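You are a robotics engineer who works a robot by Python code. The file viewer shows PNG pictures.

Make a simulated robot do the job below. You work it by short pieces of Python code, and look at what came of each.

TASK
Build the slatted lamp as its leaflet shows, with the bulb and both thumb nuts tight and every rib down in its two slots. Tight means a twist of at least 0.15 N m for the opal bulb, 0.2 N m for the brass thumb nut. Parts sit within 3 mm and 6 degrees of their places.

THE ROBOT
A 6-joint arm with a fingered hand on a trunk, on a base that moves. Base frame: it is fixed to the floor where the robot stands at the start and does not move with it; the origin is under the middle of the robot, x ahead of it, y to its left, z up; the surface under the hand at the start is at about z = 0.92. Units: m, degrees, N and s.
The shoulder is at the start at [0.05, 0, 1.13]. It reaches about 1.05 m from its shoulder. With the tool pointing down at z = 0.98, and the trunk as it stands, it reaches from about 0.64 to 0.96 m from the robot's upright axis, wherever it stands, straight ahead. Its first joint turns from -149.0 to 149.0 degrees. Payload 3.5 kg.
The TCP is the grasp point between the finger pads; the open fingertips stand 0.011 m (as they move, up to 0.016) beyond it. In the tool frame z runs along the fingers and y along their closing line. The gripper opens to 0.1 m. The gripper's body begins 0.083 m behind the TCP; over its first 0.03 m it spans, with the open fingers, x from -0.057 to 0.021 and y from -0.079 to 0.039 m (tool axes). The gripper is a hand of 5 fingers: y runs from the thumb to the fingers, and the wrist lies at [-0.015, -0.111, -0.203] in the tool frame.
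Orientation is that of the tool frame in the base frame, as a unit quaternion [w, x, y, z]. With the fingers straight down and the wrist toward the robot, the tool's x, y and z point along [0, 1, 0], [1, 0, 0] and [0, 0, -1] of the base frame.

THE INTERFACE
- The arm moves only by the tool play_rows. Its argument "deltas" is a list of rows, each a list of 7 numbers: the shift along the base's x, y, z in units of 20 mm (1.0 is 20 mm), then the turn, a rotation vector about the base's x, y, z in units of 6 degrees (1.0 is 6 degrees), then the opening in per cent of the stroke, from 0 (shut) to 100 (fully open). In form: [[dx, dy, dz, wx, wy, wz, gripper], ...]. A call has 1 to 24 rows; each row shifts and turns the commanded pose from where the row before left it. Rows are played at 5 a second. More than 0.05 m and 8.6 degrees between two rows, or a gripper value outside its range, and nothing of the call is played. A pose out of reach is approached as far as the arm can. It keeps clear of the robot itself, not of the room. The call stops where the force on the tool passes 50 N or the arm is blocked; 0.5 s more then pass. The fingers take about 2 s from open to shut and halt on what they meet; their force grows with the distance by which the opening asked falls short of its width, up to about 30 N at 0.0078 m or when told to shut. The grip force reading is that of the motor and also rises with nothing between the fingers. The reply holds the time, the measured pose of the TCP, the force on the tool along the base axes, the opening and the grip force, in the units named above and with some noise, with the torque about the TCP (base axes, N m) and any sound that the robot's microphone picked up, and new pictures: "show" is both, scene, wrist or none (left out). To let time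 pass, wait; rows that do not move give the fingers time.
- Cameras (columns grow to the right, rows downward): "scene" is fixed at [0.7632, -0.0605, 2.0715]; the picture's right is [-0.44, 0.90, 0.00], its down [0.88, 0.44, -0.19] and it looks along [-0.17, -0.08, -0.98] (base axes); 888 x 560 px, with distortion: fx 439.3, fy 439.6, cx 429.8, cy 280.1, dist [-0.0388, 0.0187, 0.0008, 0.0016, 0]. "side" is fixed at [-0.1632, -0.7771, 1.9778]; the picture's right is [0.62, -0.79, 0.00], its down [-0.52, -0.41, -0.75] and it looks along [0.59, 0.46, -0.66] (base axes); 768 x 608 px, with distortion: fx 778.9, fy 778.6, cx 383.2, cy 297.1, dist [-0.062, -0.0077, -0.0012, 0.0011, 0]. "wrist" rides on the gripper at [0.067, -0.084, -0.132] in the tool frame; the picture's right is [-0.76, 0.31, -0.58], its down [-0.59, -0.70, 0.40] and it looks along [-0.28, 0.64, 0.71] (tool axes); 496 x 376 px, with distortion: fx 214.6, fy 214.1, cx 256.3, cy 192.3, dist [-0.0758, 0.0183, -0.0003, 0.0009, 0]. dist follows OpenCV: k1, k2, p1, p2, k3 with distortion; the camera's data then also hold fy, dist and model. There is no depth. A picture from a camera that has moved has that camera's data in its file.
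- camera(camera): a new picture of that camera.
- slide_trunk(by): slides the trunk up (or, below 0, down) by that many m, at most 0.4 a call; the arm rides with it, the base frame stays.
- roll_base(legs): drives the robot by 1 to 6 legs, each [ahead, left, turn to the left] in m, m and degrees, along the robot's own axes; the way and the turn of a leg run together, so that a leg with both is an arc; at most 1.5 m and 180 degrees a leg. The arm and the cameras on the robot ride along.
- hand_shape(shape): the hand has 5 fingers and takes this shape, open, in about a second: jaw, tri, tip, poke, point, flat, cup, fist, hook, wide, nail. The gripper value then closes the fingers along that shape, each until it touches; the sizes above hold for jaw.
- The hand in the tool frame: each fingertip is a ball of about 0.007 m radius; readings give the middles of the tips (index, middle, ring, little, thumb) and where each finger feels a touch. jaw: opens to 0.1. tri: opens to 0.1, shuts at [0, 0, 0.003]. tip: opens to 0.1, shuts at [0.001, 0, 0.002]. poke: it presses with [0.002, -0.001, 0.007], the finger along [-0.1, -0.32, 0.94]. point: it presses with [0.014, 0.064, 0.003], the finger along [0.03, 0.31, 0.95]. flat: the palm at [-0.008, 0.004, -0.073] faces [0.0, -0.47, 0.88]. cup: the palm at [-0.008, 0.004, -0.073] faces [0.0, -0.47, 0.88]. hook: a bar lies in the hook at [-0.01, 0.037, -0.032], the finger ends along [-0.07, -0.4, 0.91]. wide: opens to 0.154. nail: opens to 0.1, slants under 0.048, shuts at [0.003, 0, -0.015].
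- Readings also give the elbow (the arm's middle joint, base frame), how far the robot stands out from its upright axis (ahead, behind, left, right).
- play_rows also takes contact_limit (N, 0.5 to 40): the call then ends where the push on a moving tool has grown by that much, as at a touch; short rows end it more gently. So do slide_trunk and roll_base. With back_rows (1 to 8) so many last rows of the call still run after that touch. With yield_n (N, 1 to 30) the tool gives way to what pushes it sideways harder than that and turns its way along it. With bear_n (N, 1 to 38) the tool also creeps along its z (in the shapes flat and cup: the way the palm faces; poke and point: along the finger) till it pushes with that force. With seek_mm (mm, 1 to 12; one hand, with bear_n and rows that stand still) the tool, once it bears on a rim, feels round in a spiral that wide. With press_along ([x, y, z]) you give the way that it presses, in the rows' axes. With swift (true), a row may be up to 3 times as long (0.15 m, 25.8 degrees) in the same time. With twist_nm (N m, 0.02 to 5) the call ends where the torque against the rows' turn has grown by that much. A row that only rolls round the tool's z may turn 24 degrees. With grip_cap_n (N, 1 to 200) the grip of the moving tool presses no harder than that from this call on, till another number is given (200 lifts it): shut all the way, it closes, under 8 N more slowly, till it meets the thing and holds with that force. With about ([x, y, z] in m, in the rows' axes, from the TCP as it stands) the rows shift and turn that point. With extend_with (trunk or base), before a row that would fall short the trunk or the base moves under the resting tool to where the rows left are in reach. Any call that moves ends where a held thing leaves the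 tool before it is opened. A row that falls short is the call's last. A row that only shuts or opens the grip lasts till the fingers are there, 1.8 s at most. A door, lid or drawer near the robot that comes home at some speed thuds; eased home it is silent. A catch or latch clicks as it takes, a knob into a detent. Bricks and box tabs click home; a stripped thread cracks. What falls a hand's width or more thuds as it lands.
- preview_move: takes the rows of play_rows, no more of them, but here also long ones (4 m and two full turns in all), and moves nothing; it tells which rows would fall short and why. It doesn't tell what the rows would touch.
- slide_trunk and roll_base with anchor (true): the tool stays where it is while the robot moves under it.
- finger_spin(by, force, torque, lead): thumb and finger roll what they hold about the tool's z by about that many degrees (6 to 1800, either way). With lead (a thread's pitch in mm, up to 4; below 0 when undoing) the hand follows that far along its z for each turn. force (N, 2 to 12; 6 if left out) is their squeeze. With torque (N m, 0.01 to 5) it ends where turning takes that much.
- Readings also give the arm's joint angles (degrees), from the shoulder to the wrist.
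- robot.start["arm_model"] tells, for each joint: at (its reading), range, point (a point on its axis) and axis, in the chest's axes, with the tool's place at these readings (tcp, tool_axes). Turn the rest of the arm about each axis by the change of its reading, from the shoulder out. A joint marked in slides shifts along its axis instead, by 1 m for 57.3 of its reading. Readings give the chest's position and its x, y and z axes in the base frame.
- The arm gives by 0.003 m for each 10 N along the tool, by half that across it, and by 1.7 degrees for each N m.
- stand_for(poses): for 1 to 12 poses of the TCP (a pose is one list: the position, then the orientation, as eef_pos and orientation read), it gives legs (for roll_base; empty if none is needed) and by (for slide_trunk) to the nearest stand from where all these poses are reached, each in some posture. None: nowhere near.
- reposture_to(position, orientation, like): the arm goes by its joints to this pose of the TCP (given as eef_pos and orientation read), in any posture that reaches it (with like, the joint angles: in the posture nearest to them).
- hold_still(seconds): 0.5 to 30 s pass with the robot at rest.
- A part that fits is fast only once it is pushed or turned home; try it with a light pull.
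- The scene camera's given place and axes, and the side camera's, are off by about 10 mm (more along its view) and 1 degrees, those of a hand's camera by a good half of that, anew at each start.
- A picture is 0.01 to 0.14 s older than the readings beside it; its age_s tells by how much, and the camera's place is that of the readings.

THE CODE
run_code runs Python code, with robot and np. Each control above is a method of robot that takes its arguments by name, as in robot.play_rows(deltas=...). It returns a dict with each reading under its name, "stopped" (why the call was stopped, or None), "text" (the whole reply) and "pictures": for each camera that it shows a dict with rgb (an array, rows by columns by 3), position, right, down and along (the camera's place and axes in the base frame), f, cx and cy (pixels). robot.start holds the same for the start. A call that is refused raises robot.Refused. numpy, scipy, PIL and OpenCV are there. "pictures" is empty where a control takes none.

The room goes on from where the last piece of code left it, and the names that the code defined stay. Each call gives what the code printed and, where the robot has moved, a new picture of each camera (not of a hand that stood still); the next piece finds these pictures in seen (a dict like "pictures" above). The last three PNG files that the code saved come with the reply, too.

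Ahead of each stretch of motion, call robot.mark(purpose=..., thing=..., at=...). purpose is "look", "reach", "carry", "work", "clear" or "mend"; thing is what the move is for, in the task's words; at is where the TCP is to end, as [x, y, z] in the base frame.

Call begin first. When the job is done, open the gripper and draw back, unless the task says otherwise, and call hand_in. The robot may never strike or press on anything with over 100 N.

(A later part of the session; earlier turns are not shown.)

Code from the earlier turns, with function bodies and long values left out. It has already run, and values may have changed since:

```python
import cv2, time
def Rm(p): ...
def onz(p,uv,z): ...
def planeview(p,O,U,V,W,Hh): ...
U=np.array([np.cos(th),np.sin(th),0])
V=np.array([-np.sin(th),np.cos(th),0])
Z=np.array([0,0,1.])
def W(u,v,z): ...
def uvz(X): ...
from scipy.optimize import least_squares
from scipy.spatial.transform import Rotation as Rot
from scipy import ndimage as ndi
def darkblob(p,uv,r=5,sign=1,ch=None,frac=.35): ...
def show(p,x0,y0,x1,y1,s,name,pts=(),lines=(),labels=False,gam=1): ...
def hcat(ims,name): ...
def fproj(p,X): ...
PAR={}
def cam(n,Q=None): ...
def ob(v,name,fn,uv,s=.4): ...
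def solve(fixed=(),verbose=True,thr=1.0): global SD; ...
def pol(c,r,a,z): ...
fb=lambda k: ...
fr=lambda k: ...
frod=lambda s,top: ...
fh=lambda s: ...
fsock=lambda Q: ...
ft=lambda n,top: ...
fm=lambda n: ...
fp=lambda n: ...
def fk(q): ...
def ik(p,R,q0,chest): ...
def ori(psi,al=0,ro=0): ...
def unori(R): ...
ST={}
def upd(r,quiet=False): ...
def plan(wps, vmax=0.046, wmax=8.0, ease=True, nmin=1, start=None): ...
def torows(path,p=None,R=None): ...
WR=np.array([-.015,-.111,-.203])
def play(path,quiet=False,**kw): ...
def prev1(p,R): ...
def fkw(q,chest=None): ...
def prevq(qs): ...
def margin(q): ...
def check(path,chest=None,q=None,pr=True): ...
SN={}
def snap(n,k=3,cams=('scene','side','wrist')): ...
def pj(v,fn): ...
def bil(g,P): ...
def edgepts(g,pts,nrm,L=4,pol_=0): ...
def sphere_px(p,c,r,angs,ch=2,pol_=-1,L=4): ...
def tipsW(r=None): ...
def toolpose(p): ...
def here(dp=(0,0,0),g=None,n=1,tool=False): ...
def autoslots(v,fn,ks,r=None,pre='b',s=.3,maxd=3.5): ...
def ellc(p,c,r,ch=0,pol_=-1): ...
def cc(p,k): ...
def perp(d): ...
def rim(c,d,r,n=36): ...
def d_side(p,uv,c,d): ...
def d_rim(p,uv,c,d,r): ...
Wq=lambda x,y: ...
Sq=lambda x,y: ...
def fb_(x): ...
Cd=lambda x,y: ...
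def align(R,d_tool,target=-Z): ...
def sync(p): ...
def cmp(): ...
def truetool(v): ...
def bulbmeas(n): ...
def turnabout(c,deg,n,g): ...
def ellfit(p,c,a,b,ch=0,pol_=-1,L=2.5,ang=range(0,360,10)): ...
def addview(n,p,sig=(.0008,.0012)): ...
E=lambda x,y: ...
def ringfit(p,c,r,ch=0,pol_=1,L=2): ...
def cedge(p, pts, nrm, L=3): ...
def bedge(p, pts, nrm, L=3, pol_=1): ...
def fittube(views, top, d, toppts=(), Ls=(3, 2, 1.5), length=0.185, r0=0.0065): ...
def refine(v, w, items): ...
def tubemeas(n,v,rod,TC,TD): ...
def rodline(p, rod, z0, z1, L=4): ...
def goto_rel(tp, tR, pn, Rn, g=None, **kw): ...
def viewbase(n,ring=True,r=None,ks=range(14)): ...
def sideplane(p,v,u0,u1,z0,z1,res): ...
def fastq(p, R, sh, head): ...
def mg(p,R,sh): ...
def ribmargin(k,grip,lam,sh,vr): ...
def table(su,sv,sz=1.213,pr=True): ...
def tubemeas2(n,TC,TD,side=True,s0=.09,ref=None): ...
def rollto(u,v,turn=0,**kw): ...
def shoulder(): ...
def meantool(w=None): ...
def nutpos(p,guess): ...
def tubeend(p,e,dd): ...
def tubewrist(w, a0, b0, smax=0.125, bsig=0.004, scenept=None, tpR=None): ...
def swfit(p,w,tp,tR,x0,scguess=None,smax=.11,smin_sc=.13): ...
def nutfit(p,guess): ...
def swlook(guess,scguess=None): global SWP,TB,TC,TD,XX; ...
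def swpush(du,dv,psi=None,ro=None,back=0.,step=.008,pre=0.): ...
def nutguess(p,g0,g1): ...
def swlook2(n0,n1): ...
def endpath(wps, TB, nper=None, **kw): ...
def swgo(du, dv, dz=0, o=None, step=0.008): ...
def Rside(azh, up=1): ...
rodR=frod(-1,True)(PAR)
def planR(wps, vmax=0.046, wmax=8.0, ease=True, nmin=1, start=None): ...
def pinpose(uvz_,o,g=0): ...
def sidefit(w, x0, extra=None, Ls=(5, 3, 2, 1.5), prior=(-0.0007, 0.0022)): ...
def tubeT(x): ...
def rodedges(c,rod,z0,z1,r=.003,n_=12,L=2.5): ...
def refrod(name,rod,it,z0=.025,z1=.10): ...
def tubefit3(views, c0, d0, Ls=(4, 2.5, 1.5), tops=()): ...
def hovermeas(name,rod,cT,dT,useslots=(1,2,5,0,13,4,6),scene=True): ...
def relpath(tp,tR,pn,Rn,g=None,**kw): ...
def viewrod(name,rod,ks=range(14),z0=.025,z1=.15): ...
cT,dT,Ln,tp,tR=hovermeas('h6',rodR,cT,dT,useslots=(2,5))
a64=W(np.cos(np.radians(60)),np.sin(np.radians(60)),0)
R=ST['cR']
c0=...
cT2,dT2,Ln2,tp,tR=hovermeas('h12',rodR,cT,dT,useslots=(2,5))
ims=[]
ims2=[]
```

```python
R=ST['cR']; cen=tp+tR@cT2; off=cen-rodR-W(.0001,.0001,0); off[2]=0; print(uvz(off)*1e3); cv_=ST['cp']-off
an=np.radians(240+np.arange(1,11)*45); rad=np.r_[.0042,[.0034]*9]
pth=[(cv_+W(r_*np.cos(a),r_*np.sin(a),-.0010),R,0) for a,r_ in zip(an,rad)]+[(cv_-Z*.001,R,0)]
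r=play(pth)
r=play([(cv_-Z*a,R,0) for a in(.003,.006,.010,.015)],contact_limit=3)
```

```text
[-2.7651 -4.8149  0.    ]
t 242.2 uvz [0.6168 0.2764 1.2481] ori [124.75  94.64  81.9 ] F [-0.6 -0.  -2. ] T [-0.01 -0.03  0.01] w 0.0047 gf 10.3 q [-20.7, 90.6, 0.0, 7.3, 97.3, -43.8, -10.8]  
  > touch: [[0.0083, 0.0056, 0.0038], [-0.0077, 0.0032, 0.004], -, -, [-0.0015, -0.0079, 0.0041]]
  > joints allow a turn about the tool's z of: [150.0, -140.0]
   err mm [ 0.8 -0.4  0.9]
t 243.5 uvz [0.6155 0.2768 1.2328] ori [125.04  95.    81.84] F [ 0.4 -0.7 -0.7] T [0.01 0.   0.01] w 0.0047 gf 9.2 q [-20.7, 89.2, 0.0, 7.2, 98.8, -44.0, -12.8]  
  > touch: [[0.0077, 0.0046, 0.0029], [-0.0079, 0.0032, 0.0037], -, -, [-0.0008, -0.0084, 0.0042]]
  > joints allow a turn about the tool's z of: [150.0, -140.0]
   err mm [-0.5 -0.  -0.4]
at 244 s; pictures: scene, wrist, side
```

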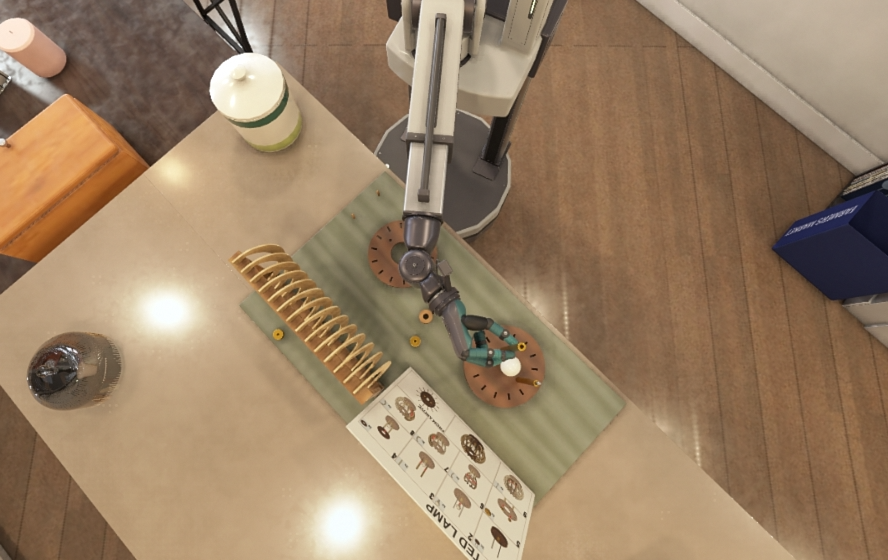

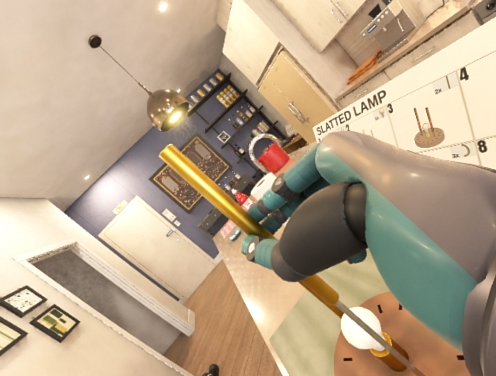

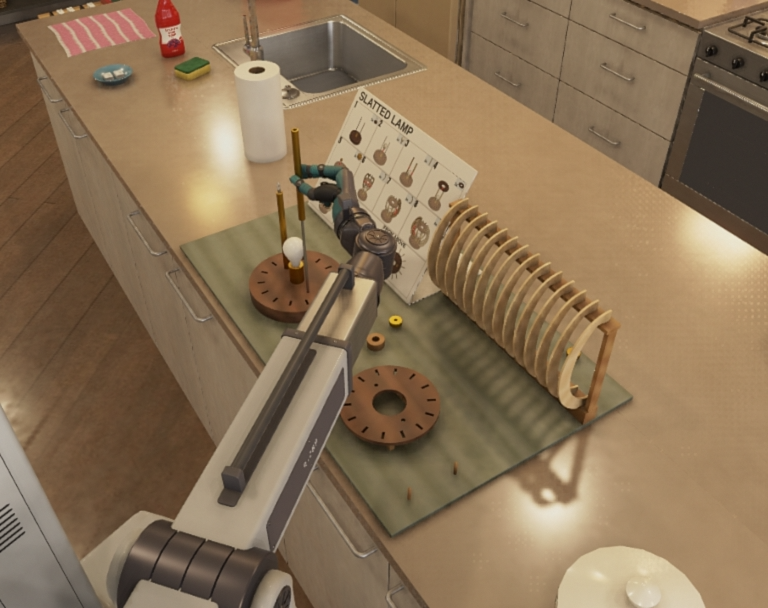

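```python
R=ST['cR']; c0=ST['cp'].copy(); zend=.9615+.0925+.0005; print(uvz(c0),uvz(np.r_[c0[:2],zend]+R@WR))
pth=planR([(np.r_[c0[:2],zend+.012],R,0)],vmax=.028); print(check(pth,pr=False)[0])
robot.mark(purpose='carry',thing='tube',at=np.r_[c0[:2],zend].tolist())
r=play(pth)
r=play([(np.r_[c0[:2],zend+a],R,0) for a in(.007,.003,0,-.003,-.006)],contact_limit=3)
```

```text
[0.616  0.2768 1.2332] [0.6244 0.0475 1.0214]
35.74361396669046
t 245.4 uvz [0.6162 0.2767 1.0658] ori [123.21  93.16  81.65] F [-0.6 -0.2 -1. ] T [-0.01  0.01  0.  ] w 0.0046 gf 10.1 q [-20.7, 73.9, 0.0, 8.7, 112.9, -48.2, -33.5]  
  > touch: [[0.0081, 0.0051, 0.003], [-0.0084, 0.0026, 0.0052], -, -, [-0.0011, -0.0077, 0.0041]]
  > joints allow a turn about the tool's z of: [160.0, -110.0]
   err mm [ 0.2 -0.1 -0.7]
t 246.9 uvz [0.6158 0.2753 1.0534] ori [122.74  92.74  81.6 ] F [ 0.9 -1.3  1.5] T [-0.01 -0.01  0.04] w 0.0049 gf 10.4 q [-20.7, 72.9, 0.0, 8.8, 113.6, -48.6, -34.7] STOP: stopped in row 5: the force on the tool changed by as much as was asked; the commanded pose now lies on the row's line, as far along as the tool got
  > touch: [[0.0082, 0.0068, 0.0017], [-0.0085, 0.0026, 0.0057], -, -, [-0.0007, -0.0074, 0.004]]
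  > joints allow a turn about the tool's z of: [160.0, -110.0]
  > stopped in row 5: the force on the tool changed by as much as was asked; the commanded pose now lies on the row's line, as far along as the tool got
   err mm [-0.2 -1.5  4.9]
at 247 s; pictures: scene, wrist, side
```

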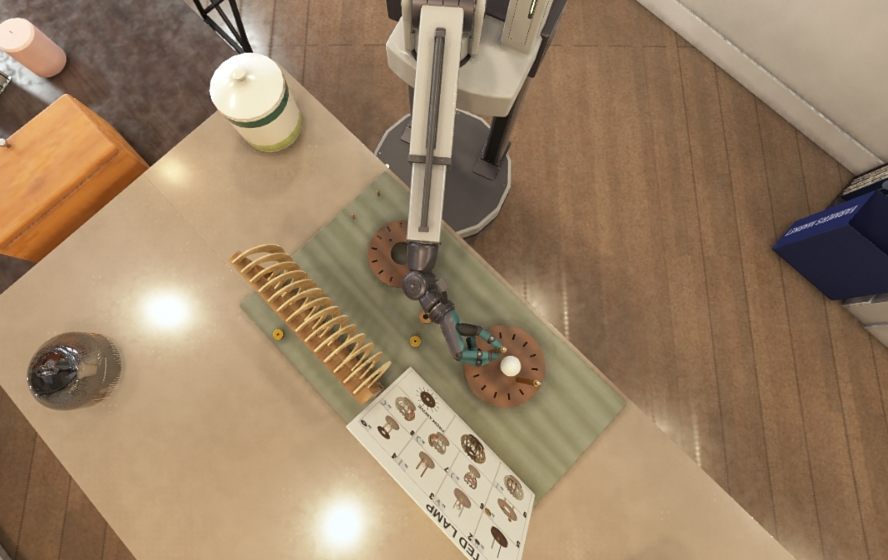

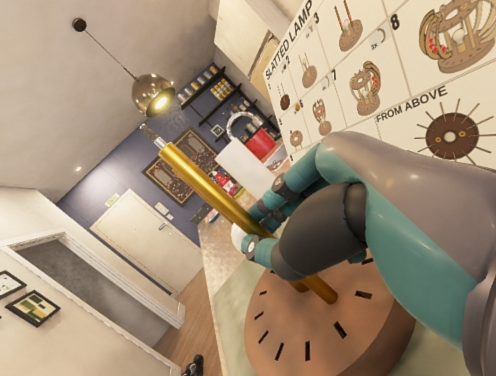

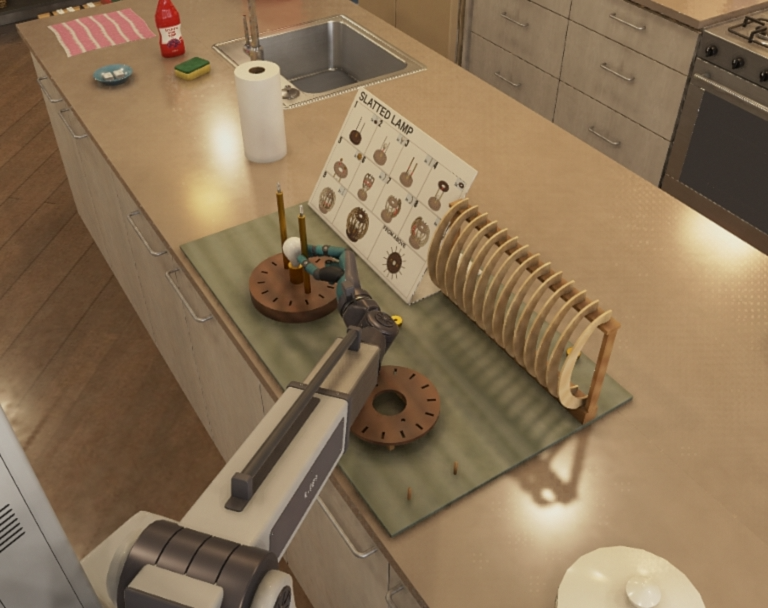

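```python
print([ (k,list(v.keys()) if isinstance(v,dict) else '') for k,v in SN.items()])
RC=PAR['ring'].copy(); print(uvz(RC),PAR['rslot'],PAR['bslot'],PAR['rod'],uvz(PAR['base']))
s=SN['t8']; ims=[]
cs=cc(s['side'],'side'); q=fproj(cs,RC)[0]; ims.append(show(cs,q[0]-65,q[1]-50,q[0]+65,q[1]+60,6,None,gam=.7))
cs=cc(s['scene'],'scene'); q=fproj(cs,RC)[0]; ims.append(show(cs,q[0]-45,q[1]-45,q[0]+45,q[1]+45,7,None,gam=.7))
hcat(ims,'a.png'); ims=[]
for k,v in SN.items():
    if isinstance(v,dict) and 'wrist' in v:
        cw=cc(v['wrist'],'wrist'); q=fproj(cw,RC)[0]; d=(RC-cw['position'])@cw['along']
        if d>.1 and 20<q[0]<480 and 20<q[1]<360: print(k,q.round(),d.round(2),uvz(cw['position']).round(2)); ims.append(cv2.resize(show(cw,q[0]-90,q[1]-90,q[0]+90,q[1]+90,3,None,gam=.7),(500,500)))
if ims: hcat(ims[:4],'b.png')
```

```text
[('h0', ['scene', 'side', 'wrist', 'r']), ('h1', ['scene', 'side', 'wrist', 'r']), ('g1', ['scene', 'side', 'wrist', 'r']), ('g2', ['wrist', 'r']), ('b1', ['wrist', 'r']), ('b2', ['scene', 'side', 'wrist', 'r']), ('b3', ['scene', 'side', 'wrist', 'r']), ('b4', ['wrist', 'side', 'r']), ('b5', ['wrist', 'side', 'r']), ('b6', ['wrist', 'side', 'r']), ('b7', ['scene', 'side', 'wrist', 'r']), ('t1a', ['scene', 'side', 'wrist', 'r']), ('t1b', ['scene', 'side', 'wrist', 'r']), ('t1c', ['scene', 'side', 'wrist', 'r']), ('t1d', ['scene', 'side', 'wrist', 'r']), ('t1e', ['scene', 'side', 'wrist', 'r']), ('t1f', ['scene', 'side', 'wrist', 'r']), ('t1g', ['wrist', 'side', 'r']), ('t1h', ['scene', 'side', 'wrist', 'r']), ('n0', ['scene', 'side', 'wrist', 'r']), ('t2a', ['scene', 'side', 'wrist', 'r']), ('t2b', ['wrist', 'r']), ('t2c', ['scene', 'side', 'wrist', 'r']), ('rk0', ['scene', 'side', 'wrist', 'r']), ('sw0', ['scene', 'side', 'wrist', 'r']), ('sw1',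 ['scene', 'side', 'wrist', 'r']), ('now', ['scene', 'side', 'wrist', 'r']), ('drop', ['scene', 'side', 'wrist', 'r']), ('t3', ['scene', 'side', 'wrist', 'r']), ('t4', ['scene', 'side', 'wrist', 'r']), ('t5', ['wrist', 'scene']), ('t6', ['scene', 'side', 'wrist', 'r']), ('t7', ['wrist']), ('t8', ['wrist', 'side', 'scene']), ('h2', ['scene', 'side', 'wrist', 'r']), ('h2b', ['scene', 'side', 'wrist', 'r']), ('h3', ['scene', 'side', 'wrist', 'r']), ('h4', ['scene', 'side', 'wrist', 'r']), ('h5', ['scene', 'side', 'wrist', 'r']), ('h6', ['scene', 'side', 'wrist', 'r']), ('h7', ['scene', 'side', 'wrist', 'r']), ('h8', ['scene', 'side', 'wrist', 'r']), ('h9', ['scene', 'side', 'wrist', 'r']), ('h10', ['scene', 'side', 'wrist', 'r']), ('h11', ['scene', 'side', 'wrist', 'r']), ('h12', ['scene', 'side', 'wrist', 'r'])]
[ 0.5904 -0.0511  0.9597] [ 0.0728 -0.057 ] [ 0.073  -0.0086] [0.046  1.1692] [0.6137 0.3235 0.9615]
h0 [118.  20.] 0.3 [ 0.37 -0.37  1.19]
b3 [361. 317.] 0.41 [0.52 0.43 1.15]
b4 [365. 314.] 0.41 [0.52 0.43 1.14]
b5 [365. 314.] 0.41 [0.52 0.43 1.14]
b6 [368. 315.] 0.4 [0.52 0.43 1.13]
b7 [350. 283.] 0.45 [0.54 0.45 1.13]
t1d [313. 309.] 0.61 [0.55 0.44 1.48]
t1e [319. 307.] 0.61 [0.55 0.44 1.48]
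t1f [321. 308.] 0.6 [0.55 0.44 1.47]
t1g [325. 308.] 0.59 [0.55 0.44 1.46]
t1h [389. 309.] 0.44 [0.55 0.44 1.27]
t2a [103. 177.] 0.29 [ 0.5  -0.19  1.28]
t2b [103. 161.] 0.26 [ 0.5  -0.19  1.24]
t2c [102. 180.] 0.29 [ 0.5  -0.19  1.29]
at 247 s; pictures: a.png
```

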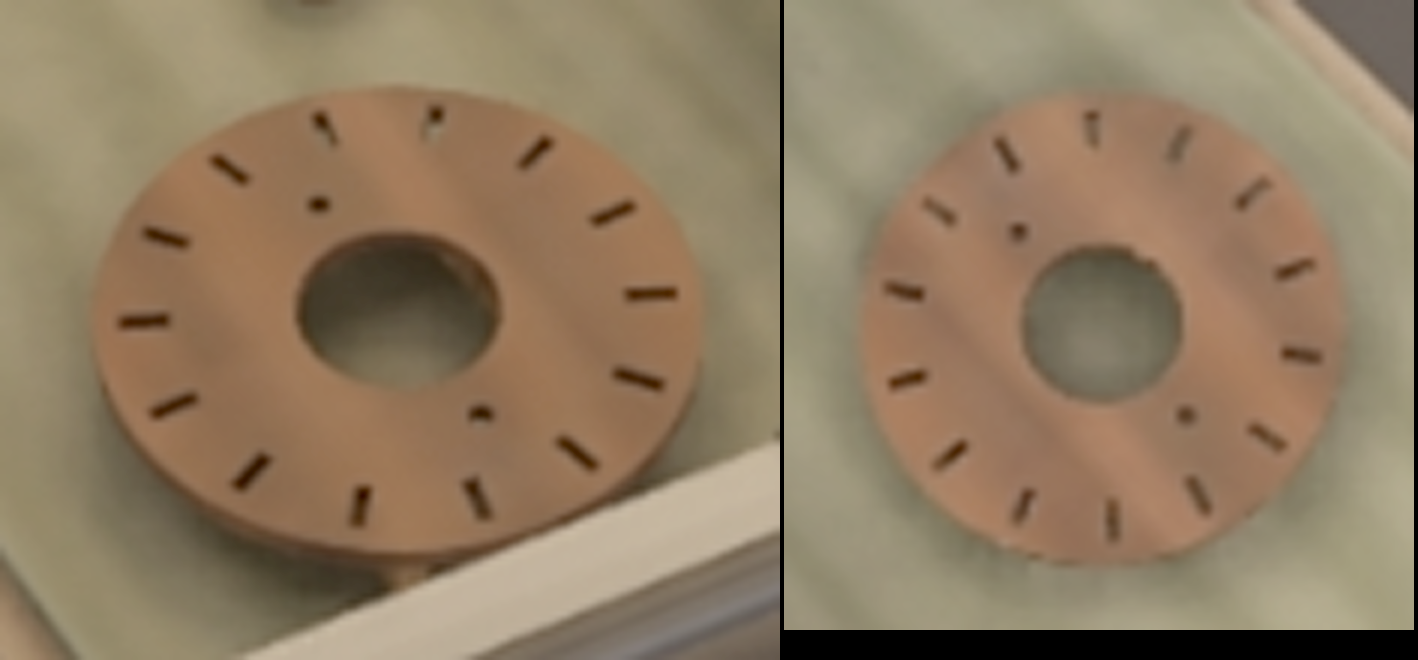

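```python
cw=cc(SN['t2b']['wrist'],'wrist'); print(uvz(cw['position']))
L=[fproj(cw,rim(RC,Z,.089,72)),fproj(cw,rim(RC-Z*.008,Z,.089,72)),fproj(cw,rim(RC,Z,.029)),fproj(cw,rim(RC-Z*.008,Z,.029))]
hcat([show(cw,10,70,200,260,5,None,gam=.7),show(cw,10,70,200,260,5,None,fproj(cw,np.array([fr(k)(PAR) for k in range(14)])),L,labels=True,gam=.7)],'a.png')
cs=cc(SN['t3']['side'],'side'); cs=cc(SN['h0']['side'],'side'); q=fproj(cs,RC)[0]; show(cs,q[0]-65,q[1]-50,q[0]+65,q[1]+60,8,'b.png',gam=.7);
```

```text
[ 0.5026 -0.187   1.2389]
at 247 s; pictures: a.png, b.png
```

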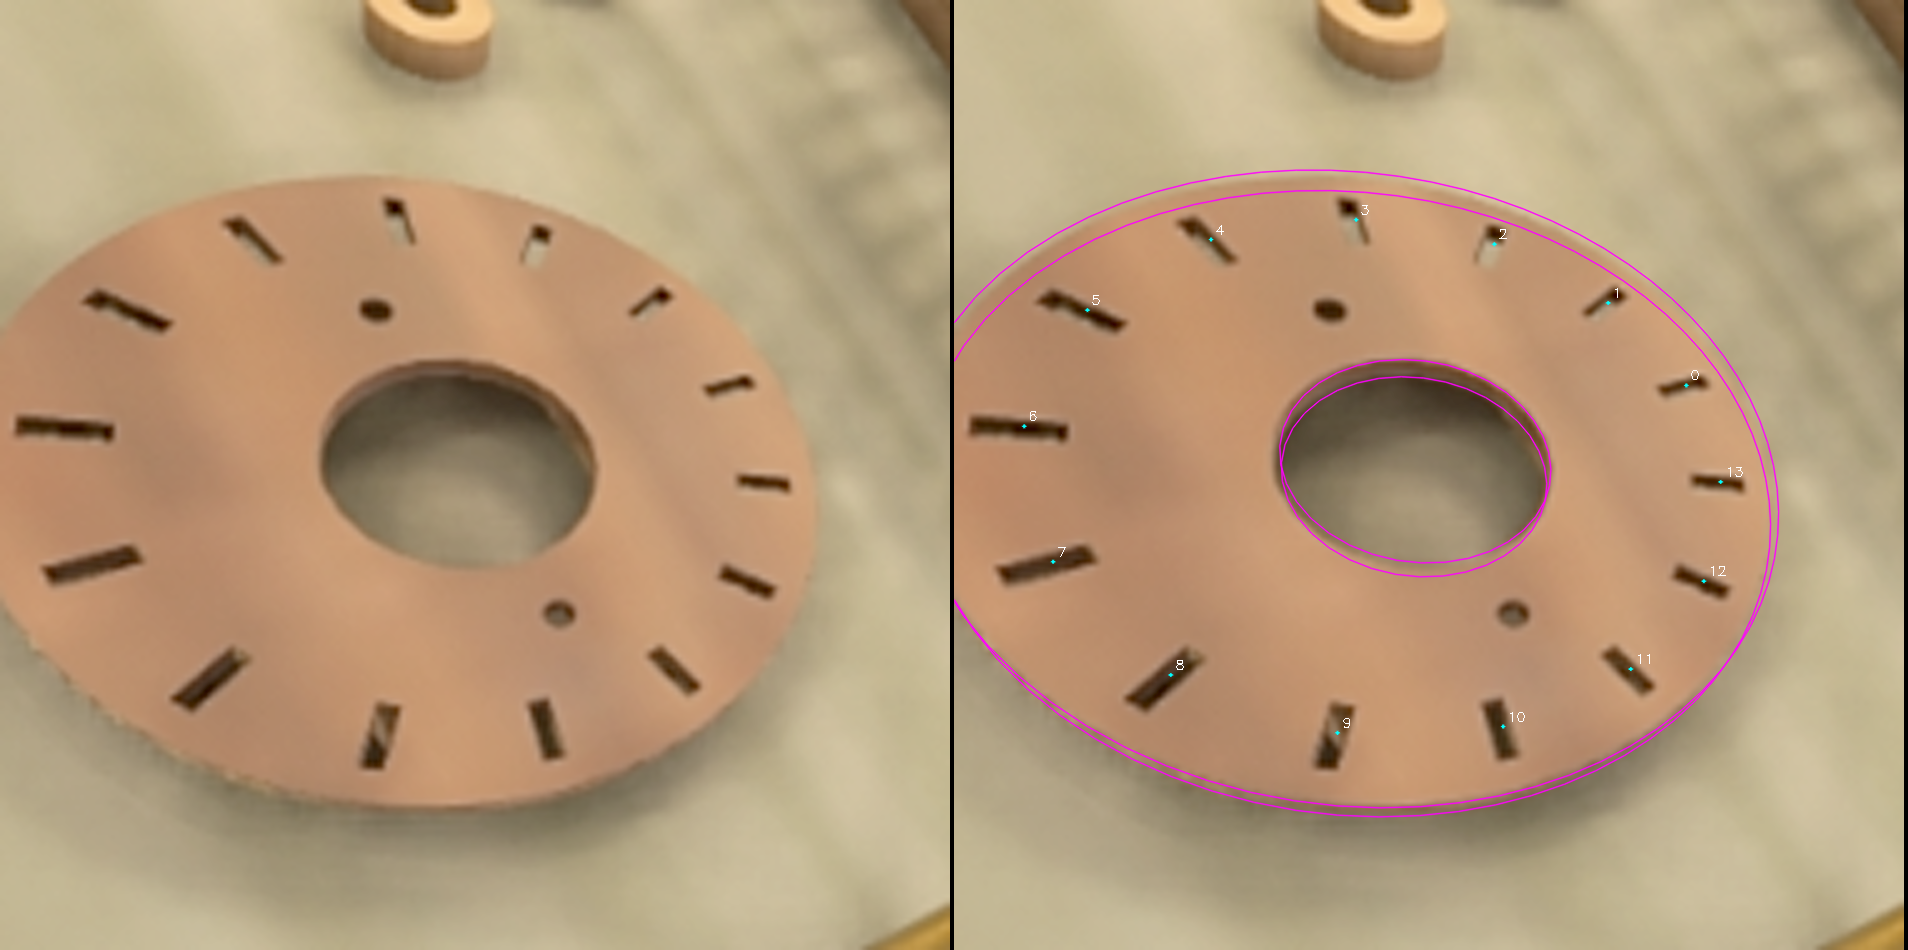

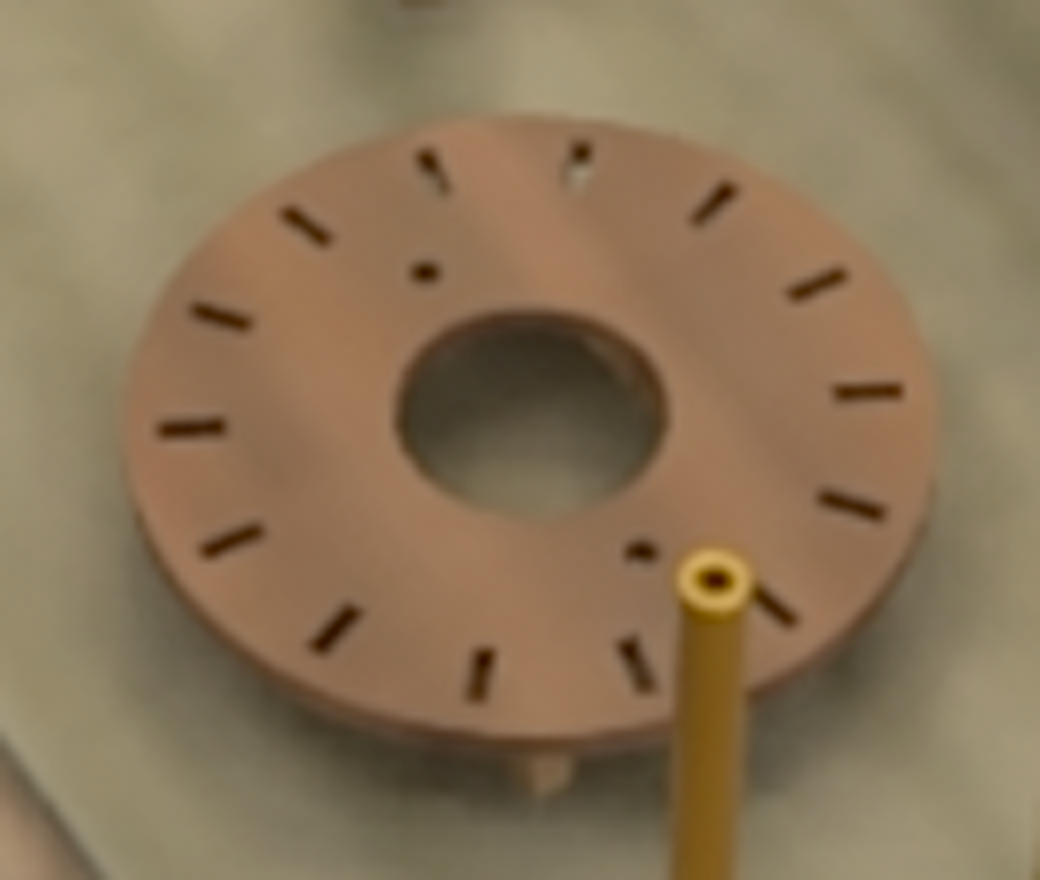

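```python
cw=refine('t2b',SN['t2b']['wrist'],[(fr(k),darkblob(SN['t2b']['wrist'],fproj(cw,fr(k)(PAR))[0],12 if k in(6,7) else 9,frac=.4)) for k in(5,6,7,10,11,12,13,0)]+[(fh(s_),darkblob(SN['t2b']['wrist'],fproj(cw,fh(s_)(PAR))[0],5)) for s_ in(1,-1)])
for r0,ang in((.087,np.arange(0,120,8)),(.087,np.arange(-70,0,8)),(.028,np.arange(180,300,10))):
    a=np.radians(ang); X=RC+r0*(np.outer(np.cos(a),U)+np.outer(np.sin(a),V)); q=fproj(cw,X); nn=q-fproj(cw,RC); nn/=np.linalg.norm(nn,axis=1)[:,None]; E_,st=cedge(cw,q,nn,2.5)
    print(r0,np.round([np.linalg.norm(onz(cw,e_,RC[2])-RC) for e_ in E_],4))
phi=-10; Rg=ori(phi,0,-5); e1=W(np.cos(np.radians(phi)),np.sin(np.radians(phi)),0); Gp=RC+e1*.0575-Z*.004
R0=ST['cR']; c0=ST['cp']
wps=[(c0-R0[:,2]*.045+Z*.012,R0,32),(W(.665,.12,1.10),ori(22,0,58),50),(W(.665,0,1.07),ori(5,0,20),70),(Gp+Z*.045,Rg,76)]
pth=planR(wps,start=(c0,R0,30)); check(pth); print(mg(Gp+Z*.003,Rg,shoulder()))
```

```text
t2b delta [ 0.3 -0.4  0.6  0.2 -0.4 -0.6] rms px 0.1
0.087 [0.0873 0.0877 0.0874 0.0874 0.0874 0.0874 0.0874 0.0872 0.0882 0.0878 0.0874 0.0873 0.0871 0.0872 0.0873]
0.087 [0.0875 0.0882 0.0875 0.087  0.0871 0.0871 0.087  0.0873 0.0872]
0.028 [0.0296 0.0297 0.0299 0.0298 0.0299 0.03   0.0301 0.0301 0.0292 0.03   0.0297 0.0299]
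[0.63  0.253 1.06 ] [123.  93.  82.] wrist [0.638 0.024 1.028] [-18.1  73.3   8.4 111.9 -50.8 -33.2] m 35 
[0.646 0.214 1.072] [111.  81.  82.] wrist [ 0.652 -0.017  1.047] [-14.1  74.7   7.5 107.2 -52.9 -29.5] m 37 
[0.654 0.183 1.084] [63. 35. 80.] wrist [ 0.652 -0.048  1.087] [-11.4  78.1   6.   95.9 -50.6 -22.4] m 30 
[0.658 0.163 1.091] [40. 13. 74.] wrist [ 0.647 -0.066  1.124] [-10.2  81.5   4.9  84.2 -48.5 -15. ] m 24 
[0.661 0.146 1.097] [29.  5. 67.] wrist [ 0.64  -0.077  1.158] [ -9.5  84.8   4.   72.1 -47.2  -7.1] m 20 
[0.664 0.126 1.1  ] [23.  1. 60.] wrist [ 0.632 -0.086  1.187] [ -9.1  87.8   3.2  59.9 -47.1   0.6] m 16 
[0.667 0.103 1.099] [19. -1. 53.] wrist [ 0.623 -0.095  1.211] [ -8.6  90.4   2.5  48.3 -47.8   7.3] m 13 
[0.669 0.079 1.096] [16. -2. 46.] wrist [ 0.611 -0.101  1.229] [ -8.6  92.5   1.8  37.2 -48.7  13.3] m 9 
[0.669 0.056 1.091] [13. -2. 39.] wrist [ 0.598 -0.104  1.243] [ -9.1  94.    1.1  26.4 -49.7  18.9] m 5 
[0.668 0.034 1.084] [10. -1. 31.] wrist [ 0.584 -0.103  1.251] [-10.   95.1   0.4  15.7 -51.1  24.4] m 2 
[0.667 0.013 1.076] [ 7. -0. 24.] wrist [ 0.57  -0.098  1.255] [-11.3  95.7  -0.1   5.1 -52.9  30. ] m -0 BAD
[ 0.664 -0.007  1.066] [ 4.  0. 18.] wrist [ 0.558 -0.089  1.255] [-13.   95.8  -0.4  -5.1 -55.5  35.5] m -2 BAD
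[ 0.66  -0.025  1.051] [ 0.  0. 11.] wrist [ 0.548 -0.077  1.248] [-14.8  94.9  -0.5 -14.4 -58.9  40.9] m -3 BAD
[ 0.655 -0.041  1.032] [-4.  0.  4.] wrist [ 0.542 -0.062  1.233] [-16.7  93.1  -0.4 -22.5 -62.9  46. ] m -2 BAD
[ 0.65  -0.056  1.01 ] [-8. -0. -2.] wrist [ 0.539 -0.046  1.214] [-18.5  90.7  -0.  -29.4 -67.3  50.9] m -0 BAD
[ 0.647 -0.061  1.001] [-10.   0.  -5.] wrist [ 0.538 -0.039  1.204] [-19.2  89.6   0.2 -31.9 -69.2  52.7] m 1 
1.6669785400769674
at 247 s; pictures: none, as the robot has not moved
```

```python
Gp=RC+e1*.0587-Z*.004
wps=[(c0-R0[:,2]*.045+Z*.012,R0,32),(W(.67,.12,1.10),ori(22,0,58),50),(W(.682,0,1.065),ori(2,0,17),70),(Gp+Z*.035+U*.001,Rg,76)]
pth=planR(wps,start=(c0,R0,30)); print(check(pth,pr=False)[0]); tx=robot.preview_move(deltas=torows(pth))['text']; print(tx[:80])
if tx.startswith('every'):
    robot.mark(purpose='clear',thing='tube',at=wps[0][0].tolist()); play([(c0,R0,30)]+pth[:2],quiet=True)
    robot.mark(purpose='reach',thing='ring',at=(Gp+Z*.003).tolist()); r=play(pth[2:]+[pth[-1]]); FT=np.array(r['fingertips']); print((FT*1e3).round(1).tolist())
    s=snap('r1',3)
```

```text
1.278775856002735
every row is in reach
fingertips at the last pose, as now bent (base frame): [[0
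t 253.1 uvz [ 0.6488 -0.0605  0.9915] ori [-10.03   0.29  -4.7 ] F [0.6 0.4 0.1] T [ 0.   -0.01 -0.01] w 0.0751 gf 0.2 q [-19.3, 88.4, 0.0, 0.4, -32.3, -67.9, 53.7]  
  > joints allow a turn about the tool's z of: [80.0, 0.0]
   err mm [-0.4  0.8  0.8]
[[9.4, 45.6, 2.6], [-7.6, 44.1, 4.1], [-23.8, -17.5, -40.8], [-33.5, -15.8, -48.6], [0.3, -46.3, 3.2]]
at 253 s; pictures: scene, wrist, side
```

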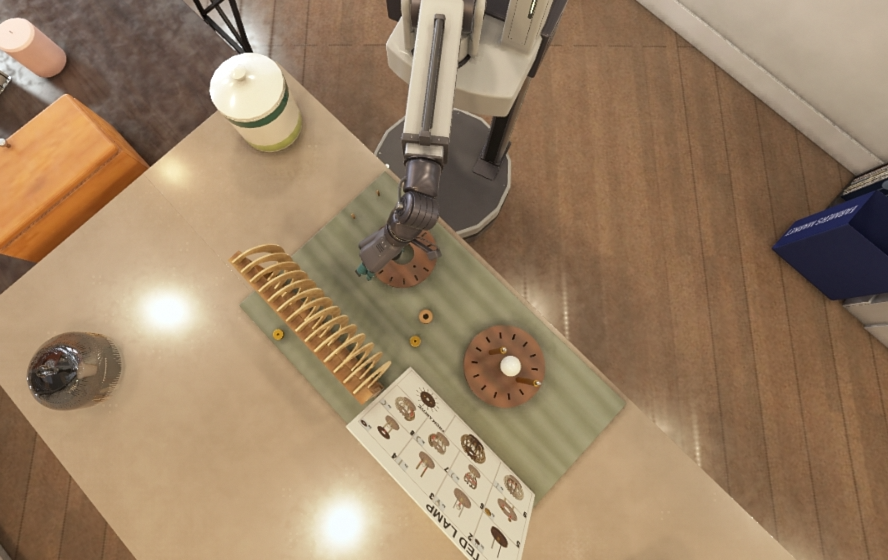

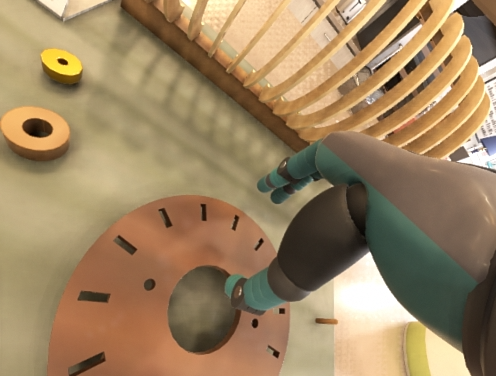

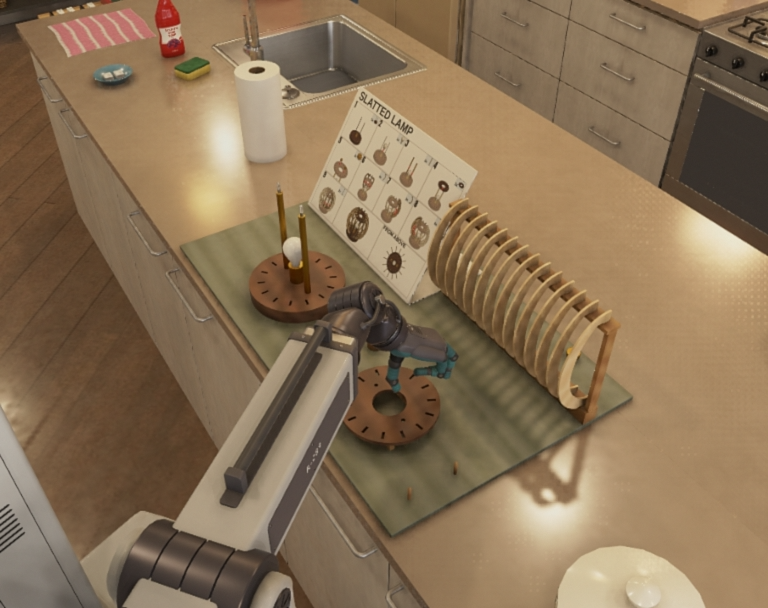

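```python
w=SN['r1']['wrist']; addview('r1',w); c0_=cam('r1')
it=[(fr(k),darkblob(w,fproj(c0_,fr(k)(PAR))[0],r_,frac=.4)) for k,r_ in((13,8),(0,10),(1,11),(2,12),(3,15))]+[(fh(s_),darkblob(w,fproj(c0_,fh(s_)(PAR))[0],r_)) for s_,r_ in((1,9),(-1,5))]
print([ (b-fproj(c0_,f(PAR))[0]).round(1).tolist() for f,b in it]); cw=refine('r1',w,it)
L=[fproj(cw,rim(RC,Z,.0874,72)),fproj(cw,rim(RC,Z,.030)),fproj(cw,rim(RC-Z*.008,Z,.030))]
hcat([show(w,140,240,300,376,6,None,gam=.8),show(cw,140,240,300,376,6,None,[],L,gam=.8)],'a.png'); tp,tR=truetool('r1'); print(uvz(tp),uvz(ST['cp']),unori(tR))
```

```text
[[-0.3, -0.5], [-0.8, -0.4], [-0.7, -0.3], [-0.1, 0.3], [0.8, 0.3], [-0.5, -0.4], [-1.1, -0.2]]
r1 delta [ 0.6 -0.2 -0.8  0.4 -0.2 -0.1] rms px 0.38
[ 0.6486 -0.0591  0.9918] [ 0.6492 -0.0613  0.9907] [-9.9756  0.2843 -4.5859]
at 253 s; pictures: a.png
```

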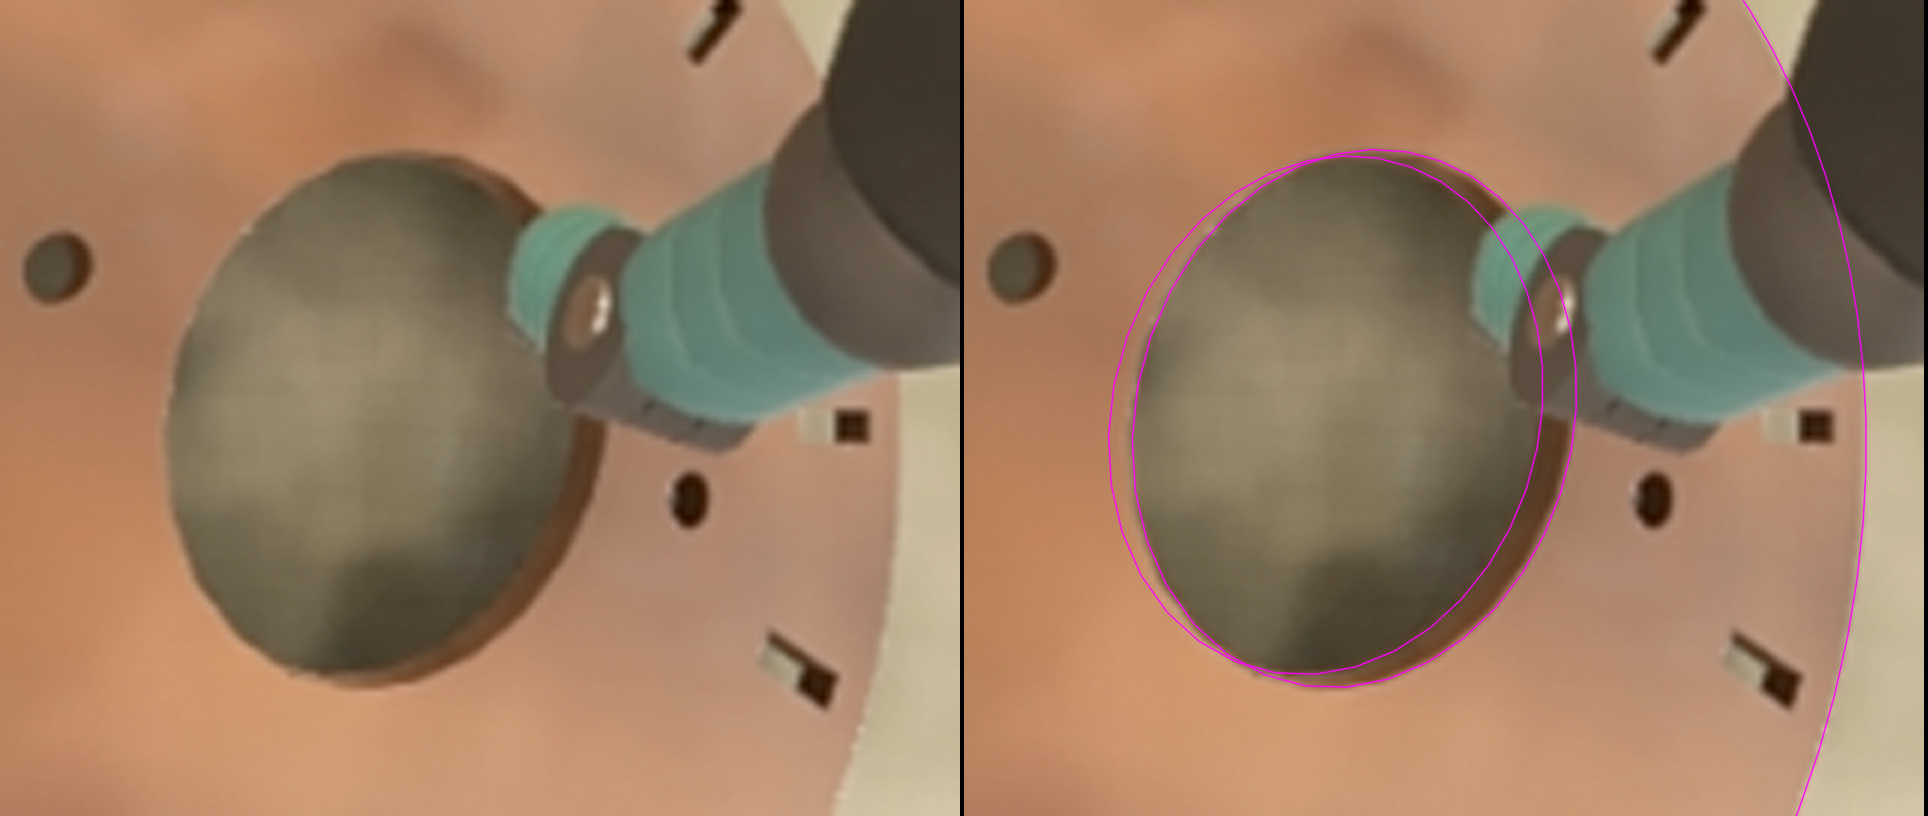

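```python
Rg=ori(phi,.7,-5); pg=RC+e1*.0589-Z*.0015-Rg[:,0]*.0005
pth=relpath(tp,tR,pg,Rg,g=70,vmax=.014); print(check(pth,pr=False)[0])
r=play(pth,quiet=True); r=play(here(g=0,n=3),grip_cap_n=18); print(np.round(np.array(r['fingertips'])*1e3,1).tolist())
s=snap('r2',2,('wrist',))
robot.mark(purpose='carry',thing='ring',at=(W(.6137,.3235,1.153)+e1*.0589).tolist())
r=play([(ST['cp']+Z*a+U*a*.1,ST['cR'],0) for a in(.003,.008,.012,.012)]); print(np.round(np.array(r['fingertips'])*1e3,1).tolist()); s=snap('r3',2)
```

```text
1.4038641420243823
t 255.9 uvz [ 0.6482 -0.0627  0.9573] ori [-10.04   0.48  -5.07] F [-0.1  0.3 -0.4] T [0.03 0.02 0.02] w 0.0494 gf 18.0 q [-19.3, 84.4, 0.0, 0.5, -33.5, -64.8, 55.8]  
  > mean force: [0.23, -0.18, -0.01]
  > touch: [[0.0092, 0.0272, 0.0039], [-0.0079, 0.0268, 0.0043], -, -, [0.0014, -0.0294, 0.0032]]
  > joints allow a turn about the tool's z of: [80.0, 0.0]
   err mm [-0.8  1.3  0.1]
[[8.9, 31.0, 4.1], [-7.9, 31.1, 4.2], [-23.0, -18.3, -47.0], [-32.1, -16.9, -56.2], [-0.2, -34.8, 2.9]]
t 257.1 uvz [ 0.6505 -0.0624  0.9693] ori [-10.04   0.63  -5.03] F [ 0.2 -0.6 -0.6] T [ 0.01 -0.02  0.02] w 0.0488 gf 17.8 q [-19.2, 85.8, 0.0, 0.4, -33.3, -65.8, 55.1]  
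  > touch: [[0.0088, 0.0262, 0.0035], [-0.0078, 0.0273, 0.0037], -, -, [-0.0003, -0.0306, 0.0032]]
  > joints allow a turn about the tool's z of: [80.0, 0.0]
   err mm [0.3 1.5 0.1]
[[8.9, 31.0, 4.1], [-7.9, 31.1, 4.2], [-22.7, -18.7, -55.0], [-32.2, -17.5, -63.3], [-0.2, -34.8, 2.9]]
at 257 s; pictures: scene, wrist, side
```

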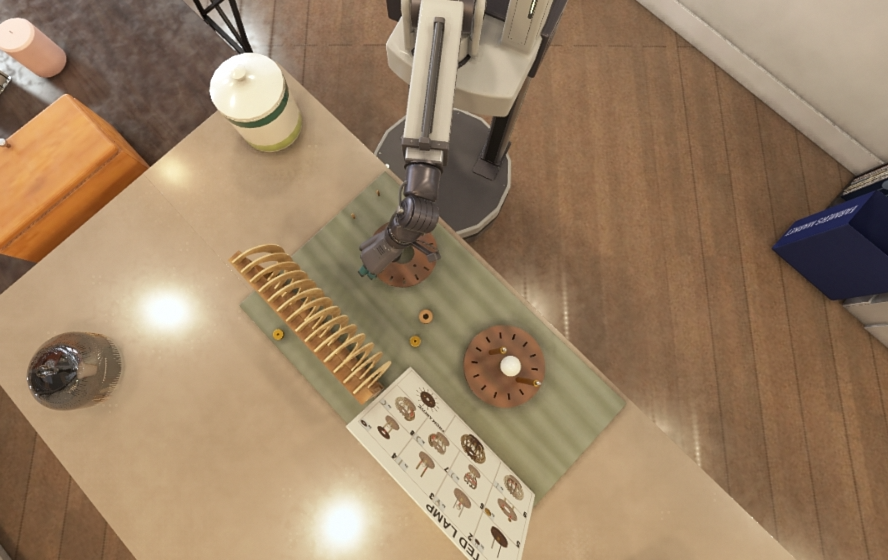

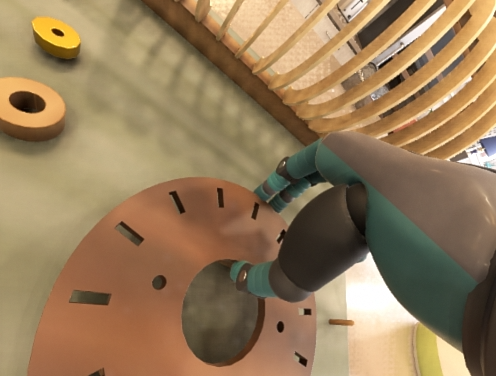

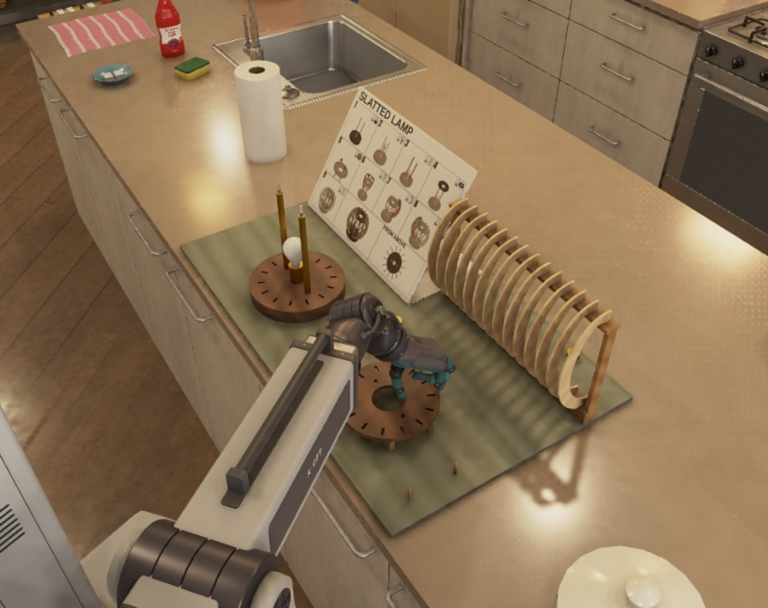

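```python
SL=[.0645,.0811,.0023]  # slot inner r, outer r, half width
def ringpts(SL=SL,hr=.0035):
    P=[];N=[];T=[]
    for a in np.radians(np.arange(0,360,6)):
        e=np.array([np.cos(a),np.sin(a),0]); P.append(.0874*e); N.append(e); T.append('o')
    for a in np.radians(np.arange(0,360,12)):
        e=np.array([np.cos(a),np.sin(a),0]); P.append(.030*e); N.append(-e); T.append('i')
    for s_ in(1,-1):
        for a in np.radians(np.arange(0,360,30)):
            e=np.array([np.cos(a),np.sin(a),0]); P.append(np.array([0,s_*.046,0])+hr*e); N.append(-e); T.append('h')
    for k in range(14):
        a=k*2*np.pi/14; e=np.array([np.cos(a),np.sin(a),0]); t=np.array([-e[1],e[0],0])
        for f_ in(.2,.5,.8):
            for sg in(1,-1): P.append(e*(SL[0]+f_*(SL[1]-SL[0]))+sg*SL[2]*t); N.append(-sg*t); T.append('s')
        P.append(e*SL[0]); N.append(e); T.append('e'); P.append(e*SL[1]); N.append(-e); T.append('e')
    return np.array(P),np.array(N),np.array(T)
def handmask(w):
    g=w['rgb'].astype(float); return None
def ringedges(c,pos,Rr,L,mask=None,kinds='oihse',dims=None):
    P,N,T=ringpts(*(dims or ())); X=pos+P@Rr.T; q=fproj(c,X); q2=fproj(c,pos+(P+N*.001)@Rr.T)
    tng=fproj(c,pos+(P+np.cross([0,0,1.],N)*.001)@Rr.T)-q; nn=np.c_[-tng[:,1],tng[:,0]]; nn*=np.sign((nn*(q2-q)).sum(1))[:,None]; nn/=np.linalg.norm(nn,axis=1)[:,None]
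    H,Wd=c['rgb'].shape[:2]; ok=(q[:,0]>L+3)&(q[:,0]<Wd-L-4)&(q[:,1]>L+3)&(q[:,1]<H-L-4)&np.isin(T,list(kinds))
    ok&=~((T=='o')&(((c['position']-X)*(N@Rr.T)).sum(1)>0)); ok&=~((T=='i')&(((c['position']-X)*(N@Rr.T)).sum(1)>0))
    g=c['rgb'].astype(float); red=g[...,0]-g[...,1]*1.0+.25*g[...,0]; E_=q.copy(); idx=np.where(ok)[0]
    E_[idx],st=edgepts(red,q[idx],nn[idx],L,-1); ins=E_[idx]-nn[idx]*2.0
    good=(st>3)&(bil(g[...,0],ins)>1.2*bil(g[...,1],ins))&(bil(g[...,0],ins)>80)
    if mask is not None: good&=bil(mask,E_[idx])<.01
    ok[idx]=good; return ok,E_,nn
def ringfit3(cams,pos,Rr,Ls=(5,3,2,1.5),prior=None,freedims=False,sig=None):
    x=np.r_[np.zeros(6),np.zeros(len(cams))]; dm=np.array(RDIM)
    def un_(x): return pos+x[:3],Rot.from_rotvec(x[3:6]).as_matrix()@Rr
    for L in Ls:
        D=[ringedges(c,*un_(x),min(L,Lm),m,k,(dm[:3],dm[3])) for c,m,k,Lm in cams]
        def f(y):
            p_,R_=un_(y); d_=y[len(x):] if freedims else dm; P=ringpts(d_[:3],d_[3])[0] if freedims else P0; r=[]
            for i,((c,m,k,Lm),(ok,E_,nn)) in enumerate(zip(cams,D)): r.append((((fproj(c,p_+P[ok]@R_.T)-E_[ok])*nn[ok]).sum(1)+y[6+i])/.35); r.append([y[6+i]/.2])
            if prior: r.append(prior(p_,R_))
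            return np.concatenate(r)
        P0=ringpts(dm[:3],dm[3])[0]; s=least_squares(f,np.r_[x,dm] if freedims else x,x_scale=np.r_[[1e-3]*3,[1e-2]*3,[1]*len(cams),[1e-3]*4*freedims],loss='soft_l1'); x=s.x[:len(x)]
        if freedims: dm=s.x[len(x):]
    print('ring fit rms %.2f'%np.sqrt(np.mean(s.fun**2)),[int(d[0].sum()) for d in D],'bias',x[6:].round(2),dm.round(5) if freedims else ''); return (*un_(x),[d[1][d[0]] for d in D],dm)
RDIM=[.0645,.0811,.0023,.0035]
def Rz(a): return np.array([U*np.cos(a)+V*np.sin(a),V*np.cos(a)-U*np.sin(a),Z]).T
HM=np.zeros((376,496)); cv2.fillPoly(HM,[np.array([[222,255],[270,250],[276,215],[246,195],[262,160],[320,120],[496,150],[496,376],[420,376],[365,262],[310,306],[250,306],[225,290]])],1)
res={}
for nm in('r2','r3'):
    w=SN[nm]['wrist']; cw=cc(w,'wrist'); tp_,tR_=toolpose(w)
    p0=RC+(np.array(SN[nm]['r']['eef_pos'])-np.array(SN['r2']['r']['eef_pos']))
    p_,R_,E_,dm=ringfit3([(cw,HM,'oihse',9)],p0,Rz(PAR['rslot'][1]),freedims=True)
    res[nm]=(tR_.T@(p_-tp_),tR_.T@R_); print(nm,'centre in tool',(res[nm][0]*1e3).round(2),'tilt',np.degrees(uvz(R_[:,2])[:2]).round(2),'yaw',np.degrees(np.arctan2(R_[:,0]@V,R_[:,0]@U)).round(2))
show(w,20,160,340,376,5,'a.png',E_[0]);
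```

```text
ring fit rms 0.84 [113] bias [0.19] [0.0653 0.0806 0.0025 0.0037]
r2 centre in tool [  1.33 -59.91  -2.64] tilt [ 0.38 -0.02] yaw -3.38
ring fit rms 0.91 [112] bias [0.2] [0.0654 0.0806 0.0025 0.0037]
r3 centre in tool [  1.35 -60.39  -1.3 ] tilt [-0.89  0.4 ] yaw -3.08
at 257 s; pictures: a.png
```

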